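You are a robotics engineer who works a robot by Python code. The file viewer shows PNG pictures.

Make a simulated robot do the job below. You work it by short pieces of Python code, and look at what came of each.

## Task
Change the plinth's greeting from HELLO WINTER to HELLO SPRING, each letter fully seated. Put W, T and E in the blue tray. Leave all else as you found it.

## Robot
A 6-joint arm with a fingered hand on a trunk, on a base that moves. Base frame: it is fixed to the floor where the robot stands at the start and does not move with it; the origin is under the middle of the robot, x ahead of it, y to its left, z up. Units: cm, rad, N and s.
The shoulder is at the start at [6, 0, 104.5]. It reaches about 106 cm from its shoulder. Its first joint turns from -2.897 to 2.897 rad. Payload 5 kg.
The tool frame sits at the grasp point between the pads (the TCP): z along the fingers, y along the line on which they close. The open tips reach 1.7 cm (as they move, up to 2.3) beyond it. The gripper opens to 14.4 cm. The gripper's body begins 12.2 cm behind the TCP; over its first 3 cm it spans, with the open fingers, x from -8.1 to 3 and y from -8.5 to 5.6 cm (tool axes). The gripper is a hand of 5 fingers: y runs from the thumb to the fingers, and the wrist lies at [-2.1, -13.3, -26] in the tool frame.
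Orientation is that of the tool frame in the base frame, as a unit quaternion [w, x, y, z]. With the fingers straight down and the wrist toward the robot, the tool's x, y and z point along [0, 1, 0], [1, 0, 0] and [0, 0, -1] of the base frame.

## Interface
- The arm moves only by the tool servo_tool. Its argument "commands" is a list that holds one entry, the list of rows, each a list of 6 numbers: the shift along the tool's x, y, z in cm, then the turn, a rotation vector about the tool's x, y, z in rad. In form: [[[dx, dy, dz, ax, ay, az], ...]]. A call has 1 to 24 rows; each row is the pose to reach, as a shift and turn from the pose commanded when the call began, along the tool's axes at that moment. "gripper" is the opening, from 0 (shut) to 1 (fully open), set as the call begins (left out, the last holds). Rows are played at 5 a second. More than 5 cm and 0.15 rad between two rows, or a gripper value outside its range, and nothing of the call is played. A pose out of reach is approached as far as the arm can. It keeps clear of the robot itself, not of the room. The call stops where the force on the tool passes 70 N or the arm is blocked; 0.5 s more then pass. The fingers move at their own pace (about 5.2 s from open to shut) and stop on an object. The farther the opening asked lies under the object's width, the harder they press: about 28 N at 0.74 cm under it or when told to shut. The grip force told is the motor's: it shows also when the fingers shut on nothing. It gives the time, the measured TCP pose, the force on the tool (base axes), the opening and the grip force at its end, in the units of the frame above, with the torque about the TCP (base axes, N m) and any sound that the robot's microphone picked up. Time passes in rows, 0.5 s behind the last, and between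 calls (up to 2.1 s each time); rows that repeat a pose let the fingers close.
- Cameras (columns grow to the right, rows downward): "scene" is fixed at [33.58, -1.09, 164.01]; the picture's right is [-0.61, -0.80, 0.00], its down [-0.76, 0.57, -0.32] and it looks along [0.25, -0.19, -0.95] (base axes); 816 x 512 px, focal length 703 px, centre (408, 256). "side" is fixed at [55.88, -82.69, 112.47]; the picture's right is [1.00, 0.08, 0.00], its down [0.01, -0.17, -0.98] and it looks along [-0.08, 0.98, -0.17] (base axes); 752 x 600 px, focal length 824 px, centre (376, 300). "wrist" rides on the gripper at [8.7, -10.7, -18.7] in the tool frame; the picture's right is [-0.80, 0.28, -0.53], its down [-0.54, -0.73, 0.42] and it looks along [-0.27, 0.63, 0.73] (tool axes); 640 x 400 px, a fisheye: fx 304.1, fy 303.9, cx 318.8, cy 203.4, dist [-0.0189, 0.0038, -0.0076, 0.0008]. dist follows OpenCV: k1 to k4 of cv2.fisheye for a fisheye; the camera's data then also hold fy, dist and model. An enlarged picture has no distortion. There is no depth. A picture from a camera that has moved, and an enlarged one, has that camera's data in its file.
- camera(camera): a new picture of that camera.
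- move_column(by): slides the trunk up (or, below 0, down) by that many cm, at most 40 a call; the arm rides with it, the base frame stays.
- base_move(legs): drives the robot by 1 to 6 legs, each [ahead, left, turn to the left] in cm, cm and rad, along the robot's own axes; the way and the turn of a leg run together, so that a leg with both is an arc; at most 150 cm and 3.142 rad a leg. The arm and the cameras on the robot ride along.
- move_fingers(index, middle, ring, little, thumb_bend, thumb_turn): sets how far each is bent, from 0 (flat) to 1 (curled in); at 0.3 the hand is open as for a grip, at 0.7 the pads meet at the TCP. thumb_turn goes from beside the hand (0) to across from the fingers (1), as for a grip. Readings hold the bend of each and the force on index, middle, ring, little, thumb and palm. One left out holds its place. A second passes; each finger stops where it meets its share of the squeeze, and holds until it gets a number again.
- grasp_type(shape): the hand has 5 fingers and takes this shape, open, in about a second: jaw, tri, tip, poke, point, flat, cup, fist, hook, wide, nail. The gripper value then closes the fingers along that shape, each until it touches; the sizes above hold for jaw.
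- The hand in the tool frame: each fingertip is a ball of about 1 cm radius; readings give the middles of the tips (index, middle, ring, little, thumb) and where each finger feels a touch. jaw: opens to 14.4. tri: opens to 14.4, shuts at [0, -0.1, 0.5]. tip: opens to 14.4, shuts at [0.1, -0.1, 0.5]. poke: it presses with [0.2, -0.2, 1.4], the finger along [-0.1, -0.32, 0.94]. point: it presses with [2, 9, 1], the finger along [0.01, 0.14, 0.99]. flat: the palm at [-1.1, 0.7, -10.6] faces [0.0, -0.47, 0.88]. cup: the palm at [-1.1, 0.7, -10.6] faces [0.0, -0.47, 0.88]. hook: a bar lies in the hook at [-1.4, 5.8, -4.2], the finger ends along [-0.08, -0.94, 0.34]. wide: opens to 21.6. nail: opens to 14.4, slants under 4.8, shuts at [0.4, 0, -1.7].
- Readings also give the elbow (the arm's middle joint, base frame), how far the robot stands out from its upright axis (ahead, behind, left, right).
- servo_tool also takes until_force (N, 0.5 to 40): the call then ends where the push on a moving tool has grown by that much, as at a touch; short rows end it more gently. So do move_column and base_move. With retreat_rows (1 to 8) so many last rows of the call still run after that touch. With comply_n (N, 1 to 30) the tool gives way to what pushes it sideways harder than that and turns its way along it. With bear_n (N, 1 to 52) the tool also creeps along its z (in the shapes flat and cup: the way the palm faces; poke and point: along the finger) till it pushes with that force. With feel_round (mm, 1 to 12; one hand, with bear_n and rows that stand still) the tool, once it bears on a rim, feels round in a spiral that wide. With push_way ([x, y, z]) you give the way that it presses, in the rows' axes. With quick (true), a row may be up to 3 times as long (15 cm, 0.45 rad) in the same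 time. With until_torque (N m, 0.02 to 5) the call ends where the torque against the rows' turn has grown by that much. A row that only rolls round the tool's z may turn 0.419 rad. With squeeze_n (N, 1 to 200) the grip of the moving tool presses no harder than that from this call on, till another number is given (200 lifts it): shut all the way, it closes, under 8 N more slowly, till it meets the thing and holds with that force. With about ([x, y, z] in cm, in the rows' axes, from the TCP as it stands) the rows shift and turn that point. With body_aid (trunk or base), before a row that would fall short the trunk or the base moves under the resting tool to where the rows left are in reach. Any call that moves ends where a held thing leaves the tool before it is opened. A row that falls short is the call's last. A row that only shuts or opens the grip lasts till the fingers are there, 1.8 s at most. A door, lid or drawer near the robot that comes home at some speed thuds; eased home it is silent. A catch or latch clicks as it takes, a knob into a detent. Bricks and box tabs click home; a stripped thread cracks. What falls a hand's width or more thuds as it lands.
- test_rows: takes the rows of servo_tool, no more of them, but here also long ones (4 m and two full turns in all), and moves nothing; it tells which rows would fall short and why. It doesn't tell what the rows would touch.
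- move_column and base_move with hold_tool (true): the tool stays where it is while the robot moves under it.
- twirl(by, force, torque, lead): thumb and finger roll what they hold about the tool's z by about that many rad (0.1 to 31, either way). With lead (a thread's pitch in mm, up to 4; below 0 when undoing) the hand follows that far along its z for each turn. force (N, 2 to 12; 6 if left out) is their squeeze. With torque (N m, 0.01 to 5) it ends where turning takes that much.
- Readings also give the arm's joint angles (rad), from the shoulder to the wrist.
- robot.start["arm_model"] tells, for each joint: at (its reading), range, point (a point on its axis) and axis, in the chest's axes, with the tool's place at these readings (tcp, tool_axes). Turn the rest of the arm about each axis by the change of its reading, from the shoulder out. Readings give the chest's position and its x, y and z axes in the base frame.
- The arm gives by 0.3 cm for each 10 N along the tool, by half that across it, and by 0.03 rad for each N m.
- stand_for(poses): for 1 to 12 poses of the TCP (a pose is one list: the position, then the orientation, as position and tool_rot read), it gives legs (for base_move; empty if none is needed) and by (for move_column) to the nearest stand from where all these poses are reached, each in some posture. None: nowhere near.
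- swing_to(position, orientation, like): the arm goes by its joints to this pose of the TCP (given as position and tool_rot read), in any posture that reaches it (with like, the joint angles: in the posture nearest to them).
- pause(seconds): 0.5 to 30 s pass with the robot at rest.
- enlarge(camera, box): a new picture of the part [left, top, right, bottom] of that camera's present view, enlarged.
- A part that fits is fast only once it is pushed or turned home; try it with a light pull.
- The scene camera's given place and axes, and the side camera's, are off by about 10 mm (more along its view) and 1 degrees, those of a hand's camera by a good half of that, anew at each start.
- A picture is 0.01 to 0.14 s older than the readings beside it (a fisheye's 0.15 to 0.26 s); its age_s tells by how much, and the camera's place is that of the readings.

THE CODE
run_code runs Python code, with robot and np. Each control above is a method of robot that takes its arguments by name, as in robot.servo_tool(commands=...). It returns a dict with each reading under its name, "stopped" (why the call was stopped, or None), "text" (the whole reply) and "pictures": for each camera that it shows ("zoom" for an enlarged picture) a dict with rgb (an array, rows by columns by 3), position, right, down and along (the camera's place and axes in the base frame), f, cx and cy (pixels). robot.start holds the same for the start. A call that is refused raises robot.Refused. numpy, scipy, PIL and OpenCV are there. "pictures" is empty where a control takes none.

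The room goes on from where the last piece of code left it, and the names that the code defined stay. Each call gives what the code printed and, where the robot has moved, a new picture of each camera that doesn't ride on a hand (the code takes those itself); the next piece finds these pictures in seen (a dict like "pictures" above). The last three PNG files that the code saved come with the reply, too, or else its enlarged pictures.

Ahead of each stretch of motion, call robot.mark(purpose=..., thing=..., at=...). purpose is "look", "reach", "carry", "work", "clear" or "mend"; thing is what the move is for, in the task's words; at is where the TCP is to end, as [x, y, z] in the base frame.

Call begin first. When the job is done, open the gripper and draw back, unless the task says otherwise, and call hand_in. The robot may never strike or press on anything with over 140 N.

Request:
begin()

```text
The code runs in /workdir/runs/start0.
t: 0.0
position: [38.47, -33.41, 104.88]
tool_rot: [0.0, 0.707, 0.707, -0.001]
wrist_force: [0.7, -0.2, -0.3]
torque: [-0.02, 0.01, -0.03]
grip_width: 14.36
grip_force: 0.0
shape: jaw
bend: [0.3, 0.3, 0.3, 0.3, 0.3, 0.97]
finger forces: [0.0, 0.0, 0.0, 0.0, 0.1, 0.0]
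fingertips: [[0.9, 8.09, 0.57], [-1.58, 8.22, 0.62], [-3.81, 8.2, 0.03], [-6.04, 8.02, -2.62], [0.08, -8.32, 0.32]]
joint angles: [1.077, -0.106, 0.0, 1.993, 0.339, 1.203, -1.698]
elbow: [5.92, 0.09, 139.87]
trunk travel left (down, up): [-45.4, 13.6]
robot x, y, heading: [-0.06, 0.29, -0.002]
stands out: [49.2, 31.9, 31.9, 42.3]
chest position: [0.02, 0.11, 104.5]
chest axes: [[1.0, 0.0, -0.0002], [0.0, 1.0, 0.0004], [0.0002, -0.0004, 1.0]]
at 0 s; pictures: scene, side
```

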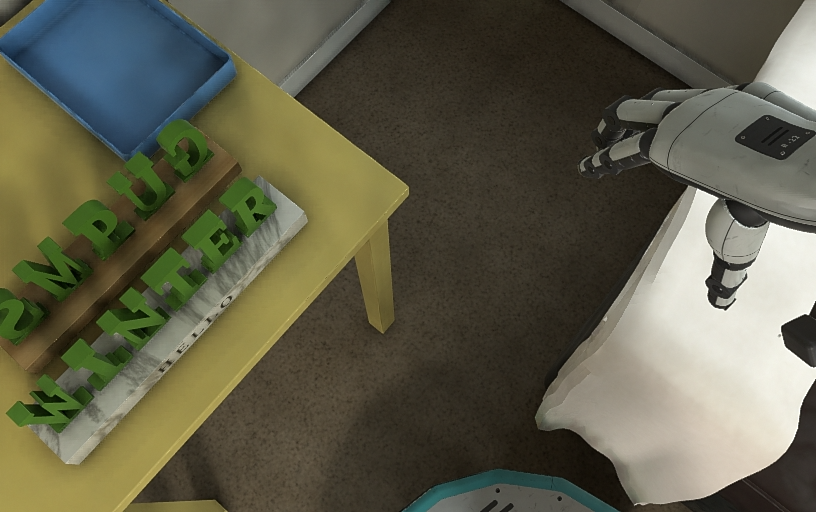

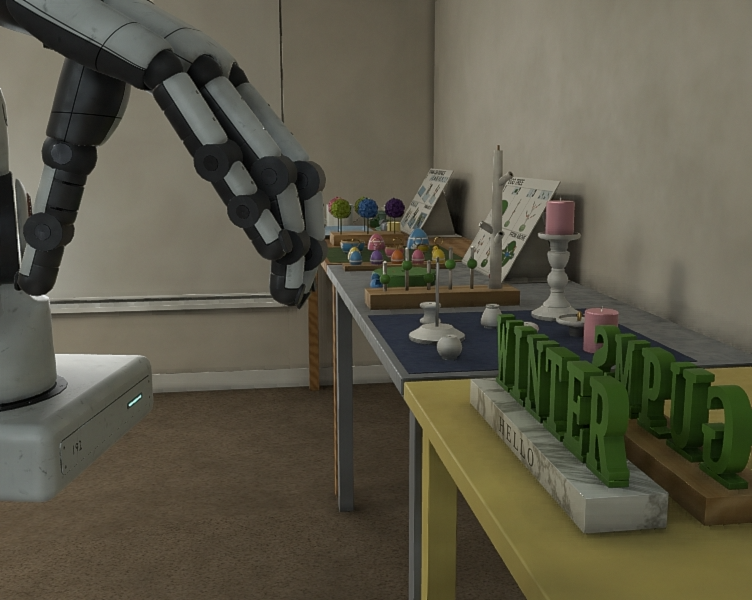

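```python
from PIL import Image
import json
print({k:v for k,v in robot.start.items() if k not in('pictures','text')})
for k,p in robot.start['pictures'].items():
    print(k,{a:b for a,b in p.items() if a!='rgb'})
z1=robot.enlarge(camera='scene',box=[0,100,320,480])
z2=robot.enlarge(camera='side',box=[452,290,752,550])
print(z1['text'])
for z in (z1,z2):
    p=z['pictures']['zoom'];print({a:b for a,b in p.items() if a!='rgb'},p['rgb'].shape)
w=robot.camera(camera='wrist')
print(w['text'])
Image.fromarray(z1['pictures']['zoom']['rgb']).save('a.png')
Image.fromarray(z2['pictures']['zoom']['rgb']).save('b.png')
Image.fromarray(w['pictures']['wrist']['rgb']).save('c.png')
```

```text
{'stopped': None, 't': 0.0, 'position': [38.47, -33.41, 104.88], 'tool_rot': [0.0, 0.707, 0.707, -0.001], 'wrist_force': [0.7, -0.2, -0.3], 'torque': [-0.02, 0.01, -0.03], 'grip_width': 14.36, 'grip_force': 0.0, 'shape': 'jaw', 'bend': [0.3, 0.3, 0.3, 0.3, 0.3, 0.97], 'finger forces': [0.0, 0.0, 0.0, 0.0, 0.1, 0.0], 'fingertips': [[0.9, 8.09, 0.57], [-1.58, 8.22, 0.62], [-3.81, 8.2, 0.03], [-6.04, 8.02, -2.62], [0.08, -8.32, 0.32]], 'joint angles': [1.077, -0.106, 0.0, 1.993, 0.339, 1.203, -1.698], 'elbow': [5.92, 0.09, 139.87], 'trunk travel left (down, up)': [-45.4, 13.6], 'robot x, y, heading': [-0.06, 0.29, -0.002], 'stands out': [49.2, 31.9, 31.9, 42.3], 'chest position': [0.02, 0.11, 104.5], 'chest axes': [[1.0, 0.0, -0.0002], [0.0, 1.0, 0.0004], [0.0002, -0.0004, 1.0]], 'arm_model': {'at': [1.07739, -0.10594, 0.0, 1.99369, 0.33859, 1.20288, -1.6989], 'range': [[-2.86234, 2.86234], [-1.46608, 2.05949], [0.0, 0.0], [0.03491, 2.56563], [-2.86234, 2.86234], [-2.86234, 2.86234], [-3.00197, 3.00197]], 'point': [[5.98, 0.03, -17.14], [5.98, 0.04, 0.03], [5.45, 1.03, 10.58], [6.05, -0.08, 35.61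], [12.53, -12.14, 35.25], [25.09, -35.49, 26.56], [29.31, -35.49, 20.97]], 'axis': [[0.0002, -0.0004, -1.0], [0.8807, 0.4737, 0.0], [0.0, 0.0, 0.0], [0.8807, 0.4737, 0.0], [0.4501, -0.8369, -0.3114], [0.9869, -0.1106, 0.1176], [0.602, -0.0003, -0.7985]], 'slides': [False, False, False, False, False, False, False], 'tcp': [38.43, -33.37, 0.54], 'tool_axes': [[0.0, 1.0, -0.0004], [1.0, 0.0, 0.0002], [0.0002, -0.0004, -1.0]]}}
scene {'position': array([ 33.58,  -1.09, 164.01]), 'right': array([-0.6056, -0.7958,  0.    ]), 'down': array([-0.755 ,  0.5746, -0.3158]), 'along': array([ 0.2513, -0.1913, -0.9488]), 'f': 703.4, 'cx': 408.0, 'cy': 256.0, 'age_s': 0.066}
wrist {'position': array([ 27.59, -24.83, 123.71]), 'right': array([ 0.2861, -0.796 ,  0.5333]), 'down': array([-0.7254, -0.5436, -0.4224]), 'along': array([ 0.6262, -0.266 , -0.733 ]), 'f': 304.1, 'cx': 318.8, 'cy': 203.4, 'fy': 303.9, 'dist': array([-0.0189,  0.0038, -0.0076,  0.0008]), 'model': 'fisheye', 'age_s': 0.232}
side {'position': array([ 55.88, -82.69, 112.47]), 'right': array([0.9966, 0.0826, 0.    ]), 'down': array([ 0.0143, -0.1722, -0.985 ]), 'along': array([-0.0813,  0.9816, -0.1728]), 'f': 824.2, 'cx': 376.0, 'cy': 300.0, 'age_s': 0.057}
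1.35 times; it has an f, cx and cy of its own
{'position': array([ 33.58,  -1.09, 164.01]), 'right': array([-0.6056, -0.7958,  0.    ]), 'down': array([-0.755 ,  0.5746, -0.3158]), 'along': array([ 0.2513, -0.1913, -0.9488]), 'f': 947.7, 'cx': 549.7, 'cy': 210.2, 'age_s': 0.066} (512, 816, 3)
{'position': array([ 55.88, -82.69, 112.47]), 'right': array([0.9966, 0.0826, 0.    ]), 'down': array([ 0.0143, -0.1722, -0.985 ]), 'along': array([-0.0813,  0.9816, -0.1728]), 'f': 1902.1, 'cx': -115.7, 'cy': 23.1, 'age_s': 0.057} (600, 752, 3)
taken
at 0 s; pictures: a.png, b.png, c.png
```

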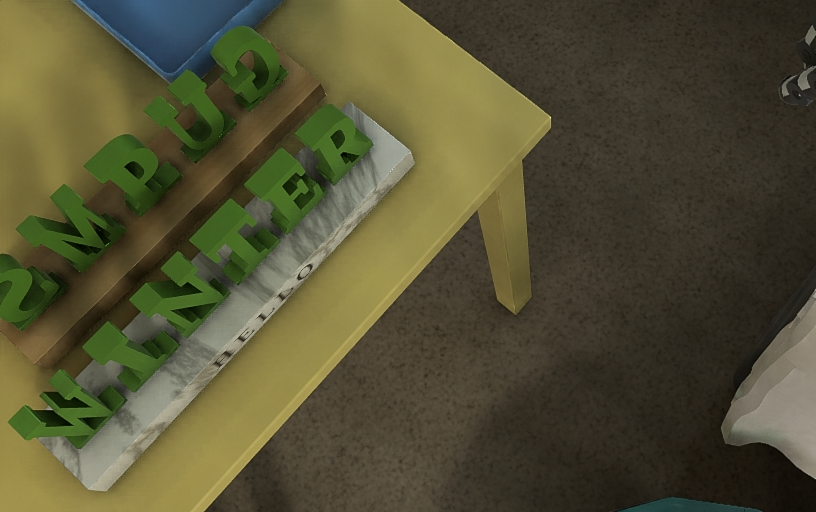

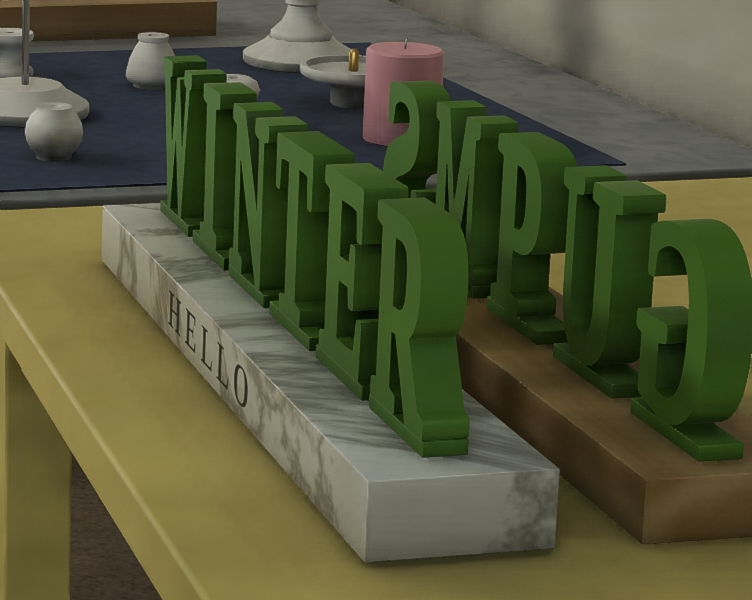

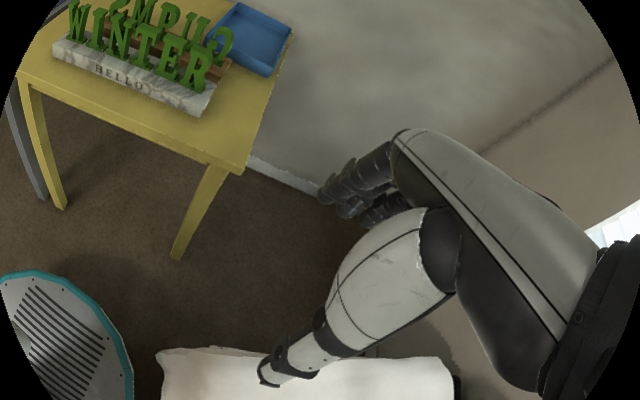

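```python
def zoom(cam,box,name=None):
    z=robot.enlarge(camera=cam,box=box)
    p=z['pictures']['zoom']
    if name: Image.fromarray(p['rgb']).save(name)
    return p
Z={}
Z['s1']=zoom('scene',[0,220,200,345],'a.png')
Z['s2']=zoom('scene',[100,110,324,250],'b.png')
Z['w1']=zoom('wrist',[40,0,260,130],'c.png')
```

```text
at 0 s; pictures: a.png, b.png, c.png
```

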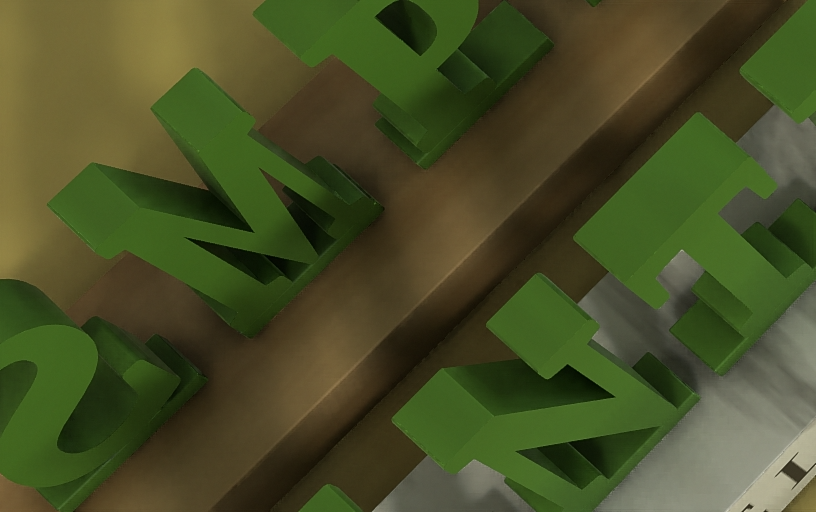

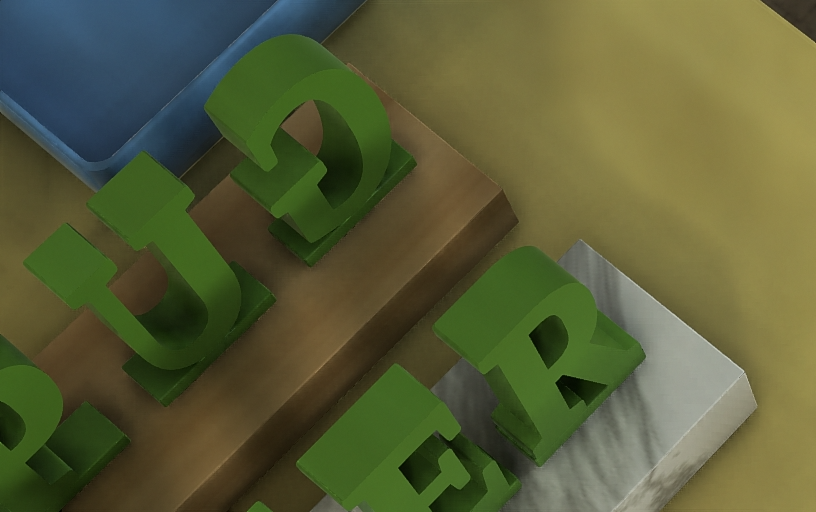

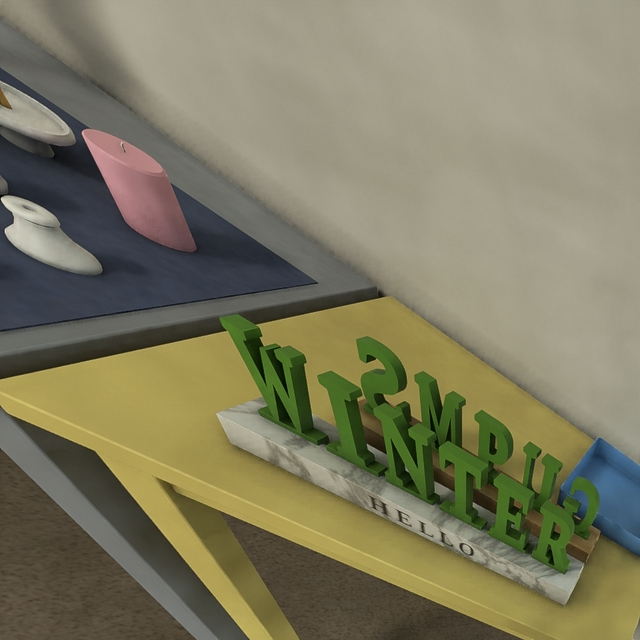

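```python
Z['s3']=zoom('scene',[0,340,204,468],'a.png')
Z['s4']=zoom('scene',[0,0,272,170.67],'b.png')
Z['d1']=zoom('side',[564,390,752,540],'c.png')
for k in Z: print(k,{a:(np.round(b,3) if a!='model' else b) for a,b in Z[k].items() if a!='rgb'})
```

```text
s1 {'position': array([ 33.58,  -1.09, 164.01]), 'right': array([-0.606, -0.796,  0.   ]), 'down': array([-0.755,  0.575, -0.316]), 'along': array([ 0.251, -0.191, -0.949]), 'f': np.float64(2869.7), 'cx': np.float64(1664.6), 'cy': np.float64(147.9), 'age_s': np.float64(0.066)}
s2 {'position': array([ 33.58,  -1.09, 164.01]), 'right': array([-0.606, -0.796,  0.   ]), 'down': array([-0.755,  0.575, -0.316]), 'along': array([ 0.251, -0.191, -0.949]), 'f': np.float64(2562.2), 'cx': np.float64(1122.0), 'cy': np.float64(532.9), 'age_s': np.float64(0.066)}
w1 {'position': array([ 27.59, -24.83, 123.71]), 'right': array([ 0.286, -0.796,  0.533]), 'down': array([-0.725, -0.544, -0.422]), 'along': array([ 0.626, -0.266, -0.733]), 'f': np.float64(329.1), 'cx': np.float64(705.7), 'cy': np.float64(705.7), 'age_s': np.float64(0.232)}
s3 {'position': array([ 33.58,  -1.09, 164.01]), 'right': array([-0.606, -0.796,  0.   ]), 'down': array([-0.755,  0.575, -0.316]), 'along': array([ 0.251, -0.191, -0.949]), 'f': np.float64(2813.4), 'cx': np.float64(1632.0), 'cy': np.float64(-336.0), 'age_s': np.float64(0.066)}
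s4 {'position': array([ 33.58,  -1.09, 164.01]), 'right': array([-0.606, -0.796,  0.   ]), 'down': array([-0.755,  0.575, -0.316]), 'along': array([ 0.251, -0.191, -0.949]), 'f': np.float64(2109.7), 'cx': np.float64(1223.8), 'cy': np.float64(767.9), 'age_s': np.float64(0.066)}
d1 {'position': array([ 55.88, -82.69, 112.47]), 'right': array([0.997, 0.083, 0.   ]), 'down': array([ 0.014, -0.172, -0.985]), 'along': array([-0.081,  0.982, -0.173]), 'f': np.float64(3297.0), 'cx': np.float64(-752.0), 'cy': np.float64(-360.0), 'age_s': np.float64(0.057)}
at 0 s; pictures: a.png, b.png, c.png
```

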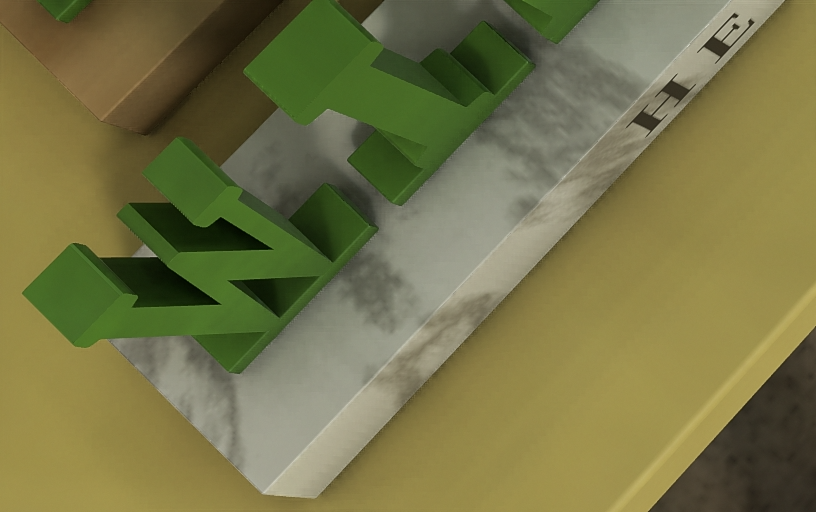

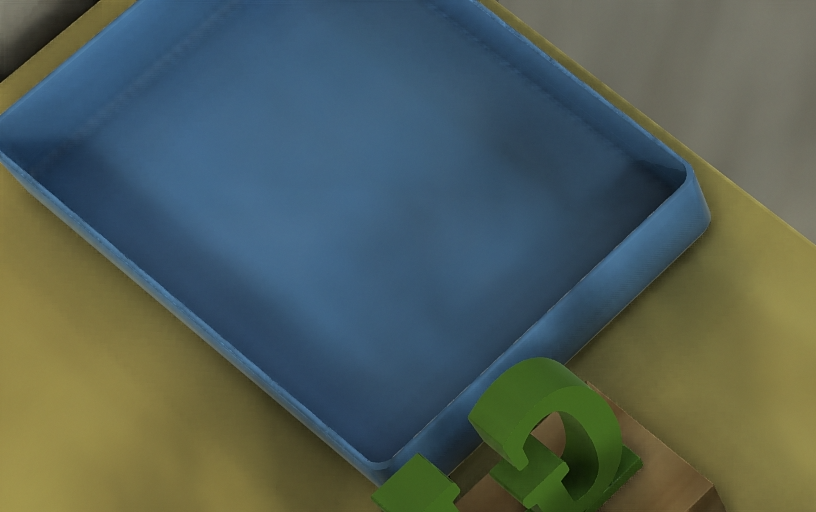

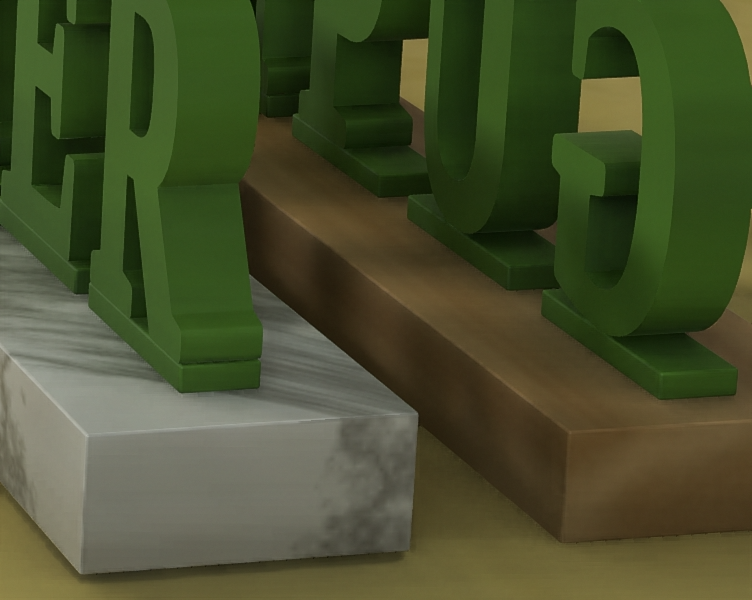

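```python
Z['d2']=zoom('side',[460,300,648,450],'a.png')
Z['s5']=zoom('scene',[80,220,284,348],'b.png')
Z['w2']=zoom('wrist',[110,20,250,120],'c.png')
for k in ['d2','s5','w2']: print(k,{a:(np.round(b,3) if a!='model' else b) for a,b in Z[k].items() if a!='rgb'})
```

```text
d2 {'position': array([ 55.88, -82.69, 112.47]), 'right': array([0.997, 0.083, 0.   ]), 'down': array([ 0.014, -0.172, -0.985]), 'along': array([-0.081,  0.982, -0.173]), 'f': np.float64(3297.0), 'cx': np.float64(-336.0), 'cy': np.float64(0.0), 'age_s': np.float64(0.057)}
s5 {'position': array([ 33.58,  -1.09, 164.01]), 'right': array([-0.606, -0.796,  0.   ]), 'down': array([-0.755,  0.575, -0.316]), 'along': array([ 0.251, -0.191, -0.949]), 'f': np.float64(2813.4), 'cx': np.float64(1312.0), 'cy': np.float64(144.0), 'age_s': np.float64(0.066)}
w2 {'position': array([ 27.59, -24.83, 123.71]), 'right': array([ 0.286, -0.796,  0.533]), 'down': array([-0.725, -0.544, -0.422]), 'along': array([ 0.626, -0.266, -0.733]), 'f': np.float64(829.0), 'cx': np.float64(836.1), 'cy': np.float64(806.5), 'age_s': np.float64(0.232)}
at 0 s; pictures: a.png, b.png, c.png
```

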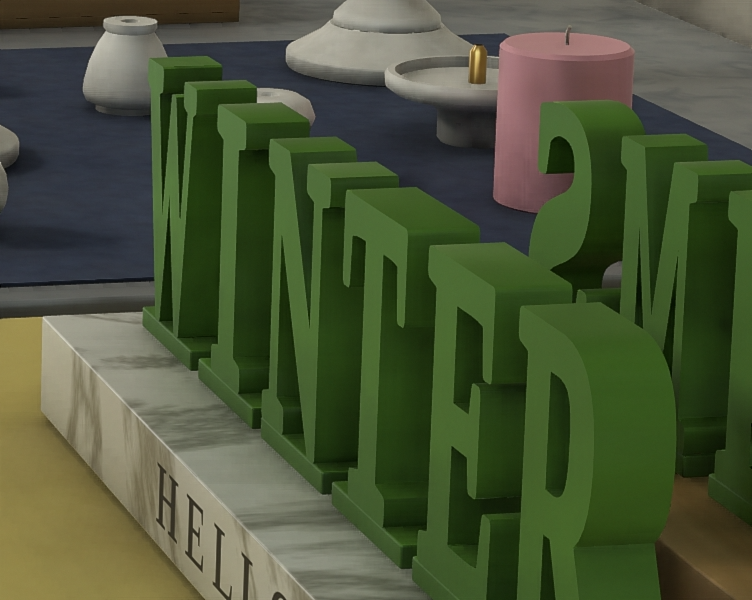

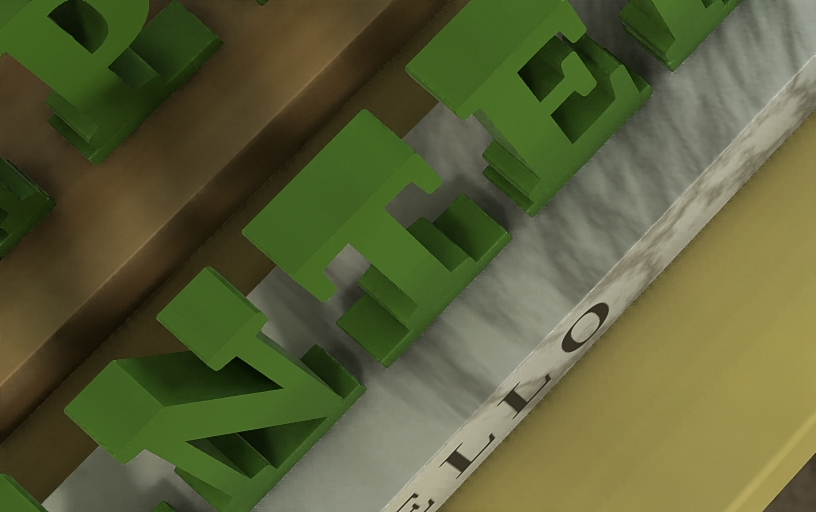

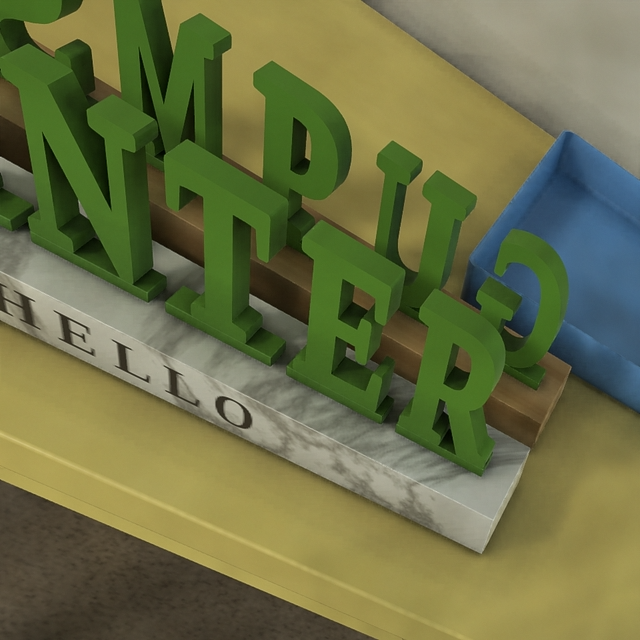

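```python
from scipy.spatial.transform import Rotation as Rot
from scipy.optimize import least_squares
def camR(p): 
    M=np.array([p['right'],p['down'],p['along']]).T
    u,s,vt=np.linalg.svd(M); return u@vt
def ray(p,uv):
    d=camR(p)@np.array([(uv[0]-p['cx'])/p['f'],(uv[1]-p['cy'])/p['f'],1]); return np.array(p['position']),d/np.linalg.norm(d)
def tri(obs):
    A=np.zeros((3,3));b=np.zeros(3);rs=[]
    for k,uv in obs:
        o,d=ray(Z[k] if isinstance(k,str) else k,uv);M=np.eye(3)-np.outer(d,d);A+=M;b+=M@o;rs.append((o,M))
    X=np.linalg.solve(A,b);return X,[np.linalg.norm(M@(X-o)) for o,M in rs]
OBS={
'pl_fr_t':[('s2',(745,373)),('d1',(88,436)),('w2',(497,522))],
'pl_br_t':[('s2',(581,239)),('d1',(417,411)),('w2',(530,448))],
'pl_fr_b':[('s2',(757,405)),('d1',(81,574)),('w2',(483,554))],
'pl_fl_t':[('s3',(263,493)),('d2',(43,317)),('w1',(217,412))],
'pl_fl_b':[('s3',(317,497)),('d2',(41,412)),('w1',(231,442))],
'rk_fr_t':[('s2',(503,189)),('d1',(569,432)),('w2',(543,423))],
'rk_fr_b':[('s2',(518,221)),('d1',(562,541))],
'R_fr_b':[('s2',(646,356)),('d1',(181,392)),('w2',(482,476))],
'G_fr_b':[('s2',(416,163)),('d1',(660,399)),('w2',(536,389))],
'T_br_t':[('s5',(365,109)),('d2',(479,224)),('w2',(288,201))],
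'T_bl_t':[('s5',(243,232)),('d2',(416,187)),('w2',(187,140))],
'W_bl_t':[('s3',(23,292)),('d2',(209,56))],
'W_fl_b':[('s3',(237,374)),('d2',(143,326))],
'W_fr_b':[('s3',(378,229)),('d2',(192,368))],
'T_fr_b':[('s5',(511,238)),('d2',(403,567)),('w2',(272,365))],
'N_fr_b':[('s5',(366,387)),('d2',(323,493)),('w2',(149,302))],
}
for k,o in OBS.items():
    X,r=tri(o);print(k,X.round(2),np.round(r,2), tri(o[:2])[0].round(2))
```

```text
pl_fr_t [ 68.39 -11.23  81.23] [0.41 0.9  0.79] [ 68.54 -10.88  81.59]
pl_br_t [76.08 -9.37 81.26] [0.3  0.96 0.8 ] [76.22 -9.19 81.7 ]
pl_fr_b [ 68.4  -11.16  77.92] [0.29 0.85 0.77] [ 68.57 -10.9   78.28]
pl_fl_t [59.37 27.61 81.59] [0.28 0.72 0.7 ] [59.44 27.71 82.04]
pl_fl_b [59.33 27.63 78.21] [0.23 0.74 0.7 ] [59.43 27.7  78.66]
rk_fr_t [79.87 -8.37 80.46] [0.36 0.92 0.76] [79.99 -8.15 80.86]
rk_fr_b [80.04 -8.1  78.15] [0.55 0.55] [80.04 -8.1  78.15]
R_fr_b [70.93 -8.73 81.34] [0.32 0.89 0.75] [71.07 -8.5  81.73]
G_fr_b [82.57 -6.36 80.49] [0.28 0.94 0.79] [82.69 -6.21 80.95]
T_br_t [69.9   4.06 90.66] [0.34 0.96 0.84] [69.97  4.25 91.2 ]
T_bl_t [68.89  8.57 90.63] [0.34 0.92 0.81] [68.95  8.73 91.15]
W_bl_t [64.68 26.93 91.35] [0.47 0.47] [64.68 26.93 91.35]
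W_fl_b [62.77 26.72 82.06] [0.4 0.4] [62.77 26.72 82.06]
W_fr_b [63.98 21.53 82.1 ] [0.46 0.46] [63.98 21.53 82.1 ]
T_fr_b [68.15  3.36 81.43] [0.35 0.87 0.76] [68.26  3.59 81.86]
N_fr_b [66.72  9.36 81.47] [0.27 0.86 0.8 ] [66.84  9.52 81.95]
at 0 s; pictures: none, as the robot has not moved
```

```python
from PIL import ImageDraw
def q2R(q): return Rot.from_quat([q[1],q[2],q[3],q[0]]).as_matrix()
def R2q(R):
    q=Rot.from_matrix(R).as_quat(); return [q[3],q[0],q[1],q[2]]
def proj0(p,X):
    c=camR(p).T@(np.array(X)-p['position']); return np.array([p['cx']+p['f']*c[0]/c[2],p['cy']+p['f']*c[1]/c[2]]),c[2]
st=robot.start
R0=q2R(st['tool_rot']);P0=np.array(st['position'])
tips0=[P0+R0@np.array(t) for t in st['fingertips']]
Z['hs']=zoom('scene',[540,90,816,320])
Z['hd']=zoom('side',[0,90,340,340])
Z['hw']=zoom('wrist',[230,140,430,400])
for k,n in zip(['hs','hd','hw'],'abc'):
    im=Image.fromarray(Z[k]['rgb']);d=ImageDraw.Draw(im)
    for t in tips0:
        uv,z=proj0(Z[k],t);r=Z[k]['f']/z*1.0
        d.ellipse([uv[0]-r,uv[1]-r,uv[0]+r,uv[1]+r],outline='red');print(k,uv.round(1),round(r,1))
    im.save(n+'.png')
```

```text
hs [314.9 155.9] 23.7
hs [356.2 122.1] 23.6
hs [399.2  87.3] 23.6
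hs [461.4  29.5] 24.4
hs [611.5 441.5] 25.4
hd [649.2 462.3] 35.4
hd [637.3 478.7] 37.2
hd [619.9 470.4] 39.0
hd [592.4 377. ] 41.4
hd [ 74.2 449.8] 35.1
hw [314.7 107. ] 22.0
hw [356.5 135. ] 21.4
hw [400.5 155.8] 21.3
hw [476.7 161.6] 22.4
hw [195.  512.3] 34.6
at 0 s; pictures: a.png, b.png, c.png
```

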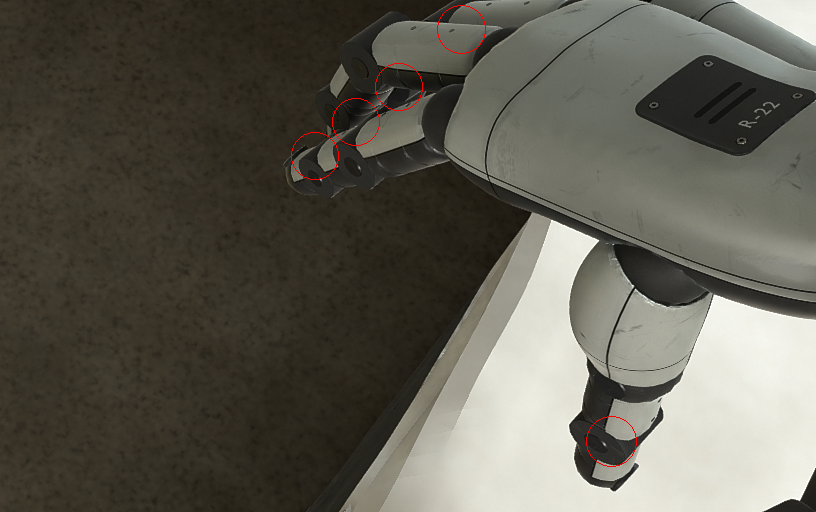

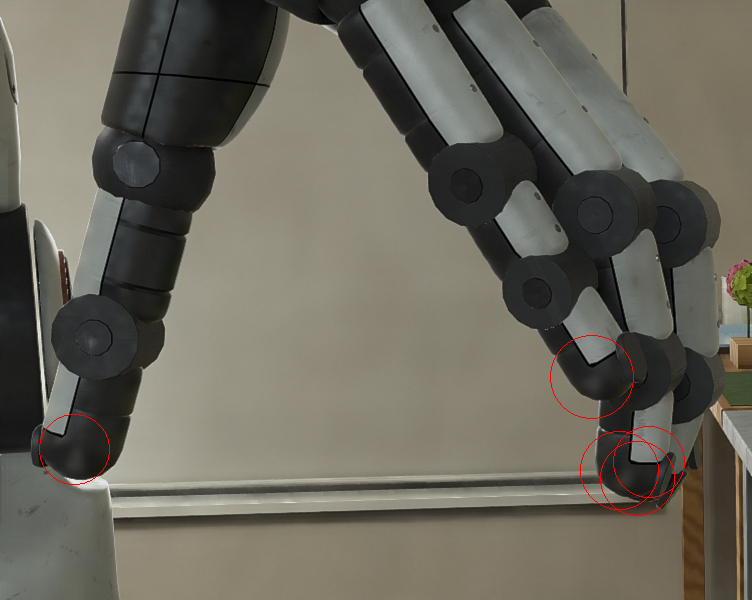

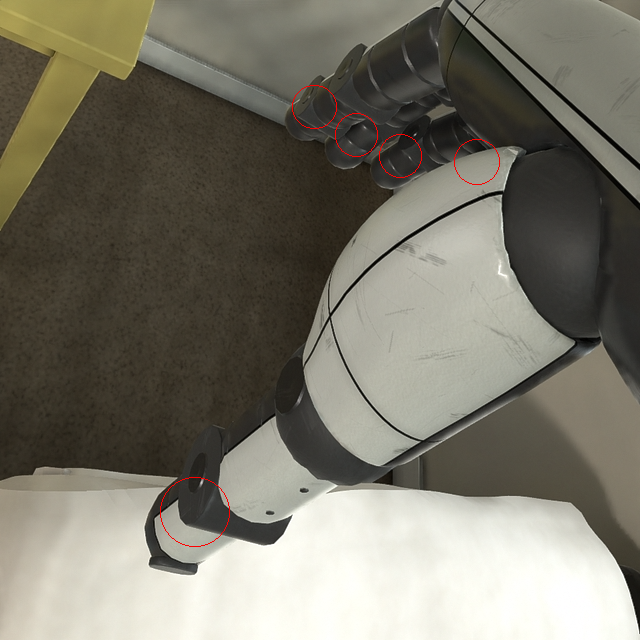

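```python
import cv2
CAM={}
for k in Z: CAM[k]={'s':'scene','d':'side','w':'wrist'}[k[0] if k[0]!='h' else k[1]]
PAR=dict(px=67.8,py=9.3,pz=81.5,pyaw=0.23,L=19.9,D=3.9,H=3.3,n0=0,pitch=6.2,w=2.65,t=1.0,hf=0.7,hl=9.3,
         rx=79.3,ry=12,rz=80.8,ryaw=0.23,rL=19.9,rD=3.9,rn0=0,rpitch=8.0)
for c in('scene','side','wrist'):
    for i in range(6): PAR[f'{c}{i}']=0.0
def frame(P,which):
    y=P[which+'yaw'];n=np.array([np.cos(y),np.sin(y),0]);u=np.array([-np.sin(y),np.cos(y),0])
    return np.array([P[which+'x'],P[which+'y'],P[which+'z']]),n,u
ez=np.array([0,0,1.])
def slot(P,which,i):
    o,n,u=frame(P,which)
    if which=='p': return o+n*P['n0']+u*(3.5-i)*P['pitch']
    return o+n*P['rn0']+u*(3-i)*P['rpitch']
def feat(P,f):
    if f[0]=='abs': return np.array(f[1])
    if f[0]=='free': return np.array([P[f[1]+a] for a in 'xyz'])
    if f[0]=='fn': return f[1](P)
    o,n,u=frame(P,f[1])
    if f[0]=='box':
        _,w,sn,su,top=f
        D,L=(P['D'],P['L']) if w=='p' else (P['rD'],P['rL'])
        X=o+n*sn*D+u*su*L
        if not top: X[2]=P['pz']-P['H']
        return X
    if f[0]=='foot':
        _,w,i,sn,su,top=f
        return slot(P,w,i)+n*sn*P['t']+u*su*P['w']+ez*top*P['hf']
    if f[0]=='top':
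        _,w,i,sn,name=f
        return slot(P,w,i)+n*sn*P['t']+u*P[name]+ez*P['hl']
_cR={}
def campose(P,k):
    p=Z[k];c=CAM[k];R=camR(p)
    d=np.array([P[f'{c}{i}'] for i in range(6)])
    return p['position']+R@d[:3],R@cv2.Rodrigues(d[3:])[0]
def proj(P,k,X,cp=None):
    o,R=cp or campose(P,k);p=Z[k];c=(np.array(X)-o)@R
    return np.stack([p['cx']+p['f']*c[...,0]/c[...,2],p['cy']+p['f']*c[...,1]/c[...,2]],-1)
def rayc(k,uv):
    o,R=campose(PAR,k);p=Z[k];d=R@np.array([(uv[0]-p['cx'])/p['f'],(uv[1]-p['cy'])/p['f'],1]);return o,d/np.linalg.norm(d)
def onplane(k,uv,X0,nrm=ez):
    o,d=rayc(k,uv)
    if np.isscalar(X0): X0=np.array([0,0,X0])
    return o+d*((X0-o)@nrm)/(d@nrm)
def tric(obs):
    A=np.zeros((3,3));b=np.zeros(3);rs=[]
    for k,uv in obs:
        o,d=rayc(k,uv);M=np.eye(3)-np.outer(d,d);A+=M;b+=M@o;rs.append((o,M))
    X=np.linalg.solve(A,b);return X,np.round([np.linalg.norm(M@(X-o)) for o,M in rs],2)
PAR.update(Tl=2.3,Tr=-2.3,Wl=2.6)
F={'pl_fr_t':('box','p',-1,-1,1),'pl_br_t':('box','p',1,-1,1),'pl_fr_b':('box','p',-1,-1,0),'pl_fl_t':('box','p',-1,1,1),'pl_fl_b':('box','p',-1,1,0),
'rk_fr_t':('box','r',-1,-1,1),'rk_fr_b':('box','r',-1,-1,0),'R_fr_b':('foot','p',6,-1,-1,0),'G_fr_b':('foot','r',5,-1,-1,0),
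'T_br_t':('top','p',4,1,'Tr'),'T_bl_t':('top','p',4,1,'Tl'),'W_bl_t':('top','p',1,1,'Wl'),'W_fl_b':('foot','p',1,-1,1,0),'W_fr_b':('foot','p',1,-1,-1,0),
'T_fr_b':('foot','p',4,-1,-1,0),'N_fr_b':('foot','p',3,-1,-1,0)}
OB=[]
for k,o in OBS.items():
    for pk,uv in o: OB.append((pk,F[k],uv,1.5))
OB+=[('d1',('box','p',1,-1,0),(410,549),1.5),('s3',('box','r',-1,1,1),(102,121),1.5),('s3',('box','r',-1,1,0),(147,134),2),
('w2',('box','r',1,-1,1),(571,366),1.5),('s2',('box','r',1,-1,1),(350,62),2.5),
('d1',('foot','p',6,1,-1,0),(260,388),1.5),('d1',('foot','p',6,-1,-1,1),(181,365),1.5),('d1',('foot','r',5,1,-1,0),(736,395),1.5),('d1',('foot','r',5,-1,-1,1),(661,373),1.5),
('d1',('foot','r',5,-1,1,0),(542,316),2),('d1',('foot','r',4,-1,-1,0),(508,290),1.5),('d1',('foot','r',3,-1,-1,0),(380,197),1.5),('d1',('foot','p',6,-1,1,0),(89,308),2),
('s2',('foot','r',5,-1,1,0),(310,266),1.5),('s2',('foot','r',4,-1,-1,0),(276,299),1.5),('s2',('foot','r',4,-1,1,0),(166,406),1.5),('s2',('foot','r',3,-1,-1,0),(131,439),1.5),('s2',('foot','p',6,-1,1,0),(539,467),1.5),
('s1',('foot','r',3,-1,1,0),(425,168),1.5),('s1',('foot','r',2,-1,-1,0),(384,208),1.5),('s1',('foot','r',2,-1,1,0),(251,338),1.5),('s1',('foot','r',1,-1,-1,0),(208,379),1.5),
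('s3',('foot','p',2,-1,1,0),(400,206),1.5),('s3',('foot','p',2,-1,-1,0),(536,64),1.5),('s3',('foot','p',2,1,-1,1),(484,20),1.5),('s3',('foot','p',2,1,1,1),(347,160),1.5),('s3',('foot','p',1,1,-1,1),(327,183),1.5),
('s5',('foot','p',4,-1,1,0),(387,367),1.5),('s5',('foot','p',5,-1,1,0),(532,217),1.5),('s5',('foot','p',5,-1,-1,0),(652,90),1.5),('s5',('foot','p',4,1,1,1),(336,324),1.5),('s5',('foot','p',4,1,-1,1),(463,194),1.5),
('hd',('abs',tips0[4]),(82,445),4),('hd',('abs',tips0[3]),(596,361),5),('hd',('abs',tips0[2]),(632,461),6),
('hw',('abs',tips0[0]),(305,122),3),('hw',('abs',tips0[1]),(345,151),3),('hw',('abs',tips0[2]),(391,171),3),('hw',('abs',tips0[4]),(178,531),5),
('hs',('abs',tips0[4]),(599,461),5),('hs',('abs',tips0[0]),(309,171),6)]
PRI={}
for c,s in(('scene',1),('side',1),('wrist',.55)):
    for i in range(6): PRI[f'{c}{i}']=(0,s*([.7,.7,1.2][i] if i<3 else .012))
def bundle(verbose=True,thr=2.5):
    keys=list(PAR)
    def res(x):
        P=dict(zip(keys,x));cps={}
        r=[]
        for pk,f,uv,s in OB:
            if pk not in cps: cps[pk]=campose(P,pk)
            r+=list((proj(P,pk,feat(P,f),cps[pk])-uv)/s)
        r+=[(P[k]-m)/s for k,(m,s) in PRI.items()]
        return np.array(r)
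    s=least_squares(res,[PAR[k] for k in keys],loss='soft_l1',f_scale=2,x_scale='jac')
    PAR.update(zip(keys,s.x));sd=np.sqrt(np.diag(np.linalg.pinv(s.jac.T@s.jac)))
    if verbose:
        print(' '.join(f'{k}={v:.3f}±{e:.3f}' for k,v,e in zip(keys,s.x,sd)))
        r=s.fun[:2*len(OB)].reshape(-1,2);print('rms',np.sqrt((r**2).mean()))
        for o,rr in zip(OB,r):
            if np.linalg.norm(rr)>thr: print(o[0],o[1] if o[1][0] not in('fn',) else 'fn',o[2],(rr*o[3]).round(1))
bundle()
zt=PAR['pz']-PAR['H']
print('tray',tric([('s4',(372,470)),('w2',(467,262))]),tric([('s4',(-8,135)),('w2',(566,129))]))
print([onplane('s4',uv,zt).round(1) for uv in[(711,222)]],[onplane('s4',(694,170),zt+h).round(1) for h in(3,4,5)])
Z['S0']=st['pictures']['scene'];CAM['S0']='scene'
print('table',[onplane('S0',uv,zt).round(1) for uv in[(408,189),(113,511),(200,15)]])
```

```text
px=67.629±0.350 py=8.880±0.330 pz=81.688±0.241 pyaw=0.233±0.005 L=19.889±0.153 D=3.942±0.034 H=3.413±0.038 n0=0.023±0.021 pitch=6.178±0.048 w=2.659±0.022 t=0.948±0.012 hf=0.644±0.029 hl=9.247±0.076 rx=79.563±0.437 ry=9.796±0.347 rz=80.905±0.260 ryaw=0.226±0.005 rL=17.894±0.139 rD=3.906±0.058 rn0=0.093±0.052 rpitch=6.964±0.054 scene0=0.208±0.318 scene1=-0.654±0.244 scene2=-0.151±0.460 scene3=0.000±0.003 scene4=0.001±0.003 scene5=-0.007±0.004 side0=-0.183±0.239 side1=0.021±0.101 side2=0.486±0.426 side3=-0.006±0.001 side4=-0.003±0.005 side5=0.002±0.002 wrist0=0.340±0.112 wrist1=-0.570±0.149 wrist2=-0.402±0.194 wrist3=0.005±0.004 wrist4=0.004±0.003 wrist5=-0.004±0.004 Tl=2.271±0.045 Tr=-2.306±0.053 Wl=2.537±0.048
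rms 0.6990865448170117
d1 ('box', 'r', -1, -1, 0) (562, 541) [-1.1 -4.1]
tray (array([88.81648315,  3.11417733, 81.46575819]), array([0.11, 0.11])) (array([113.32263819,   8.55083273,  82.25840366]), array([0.18, 0.18]))
[array([ 92.8, -16. ,  78.3])] [array([ 93.5, -16.3,  81.3]), array([ 92.8, -16.1,  82.3]), array([ 92.1, -16. ,  83.3])]
table [array([ 64.2, -24.7,  78.3]), array([52.3, 26.7, 78.3]), array([104.4, -17. ,  78.3])]
at 0 s; pictures: none, as the robot has not moved
```

```python
def rect(k,o,ax,ay,xr,yr,sc=25,grid=True):
    xs=np.arange(xr[0],xr[1],1/sc);ys=np.arange(yr[1],yr[0],-1/sc)
    X=o+xs[None,:,None]*ax+ys[:,None,None]*ay
    uv=proj(PAR,k,X).astype(np.float32)
    im=cv2.remap(Z[k]['rgb'],uv[...,0]-.5,uv[...,1]-.5,cv2.INTER_CUBIC)
    im=np.clip(im.astype(float)*1.6,0,255).astype(np.uint8)
    if grid:
        for x in range(int(np.ceil(xr[0])),int(xr[1])+1):
            for y in range(int(np.ceil(yr[0])),int(yr[1])+1):
                cv2.circle(im,(int(round((x-xr[0])*sc)),int(round((yr[1]-y)*sc))),1,(255,0,0) if x==0 or y==0 else (255,255,255),-1)
    return im
Z['w3']=zoom('wrist',[60,0,180,70]);CAM['w3']='wrist'
o,n,u=frame(PAR,'p')
ims=[rect(k,slot(PAR,w,i)-n*PAR['t'],-u,ez,(-3.2,3.2),(-0.5,10),sc=32) for k,w,i in[('s3','p',1),('s3','p',2),('w2','p',3),('w2','p',4),('w2','p',5),('w2','p',6),('w1','r',1),('s1','r',1),('w2','r',3),('s2','r',5)]]
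Image.fromarray(np.vstack([np.hstack(ims[:5]),np.hstack(ims[5:])])).save('a.png')
Image.fromarray(Z['w3']['rgb']).save('b.png')
```

```text
at 0 s; pictures: a.png, b.png
```

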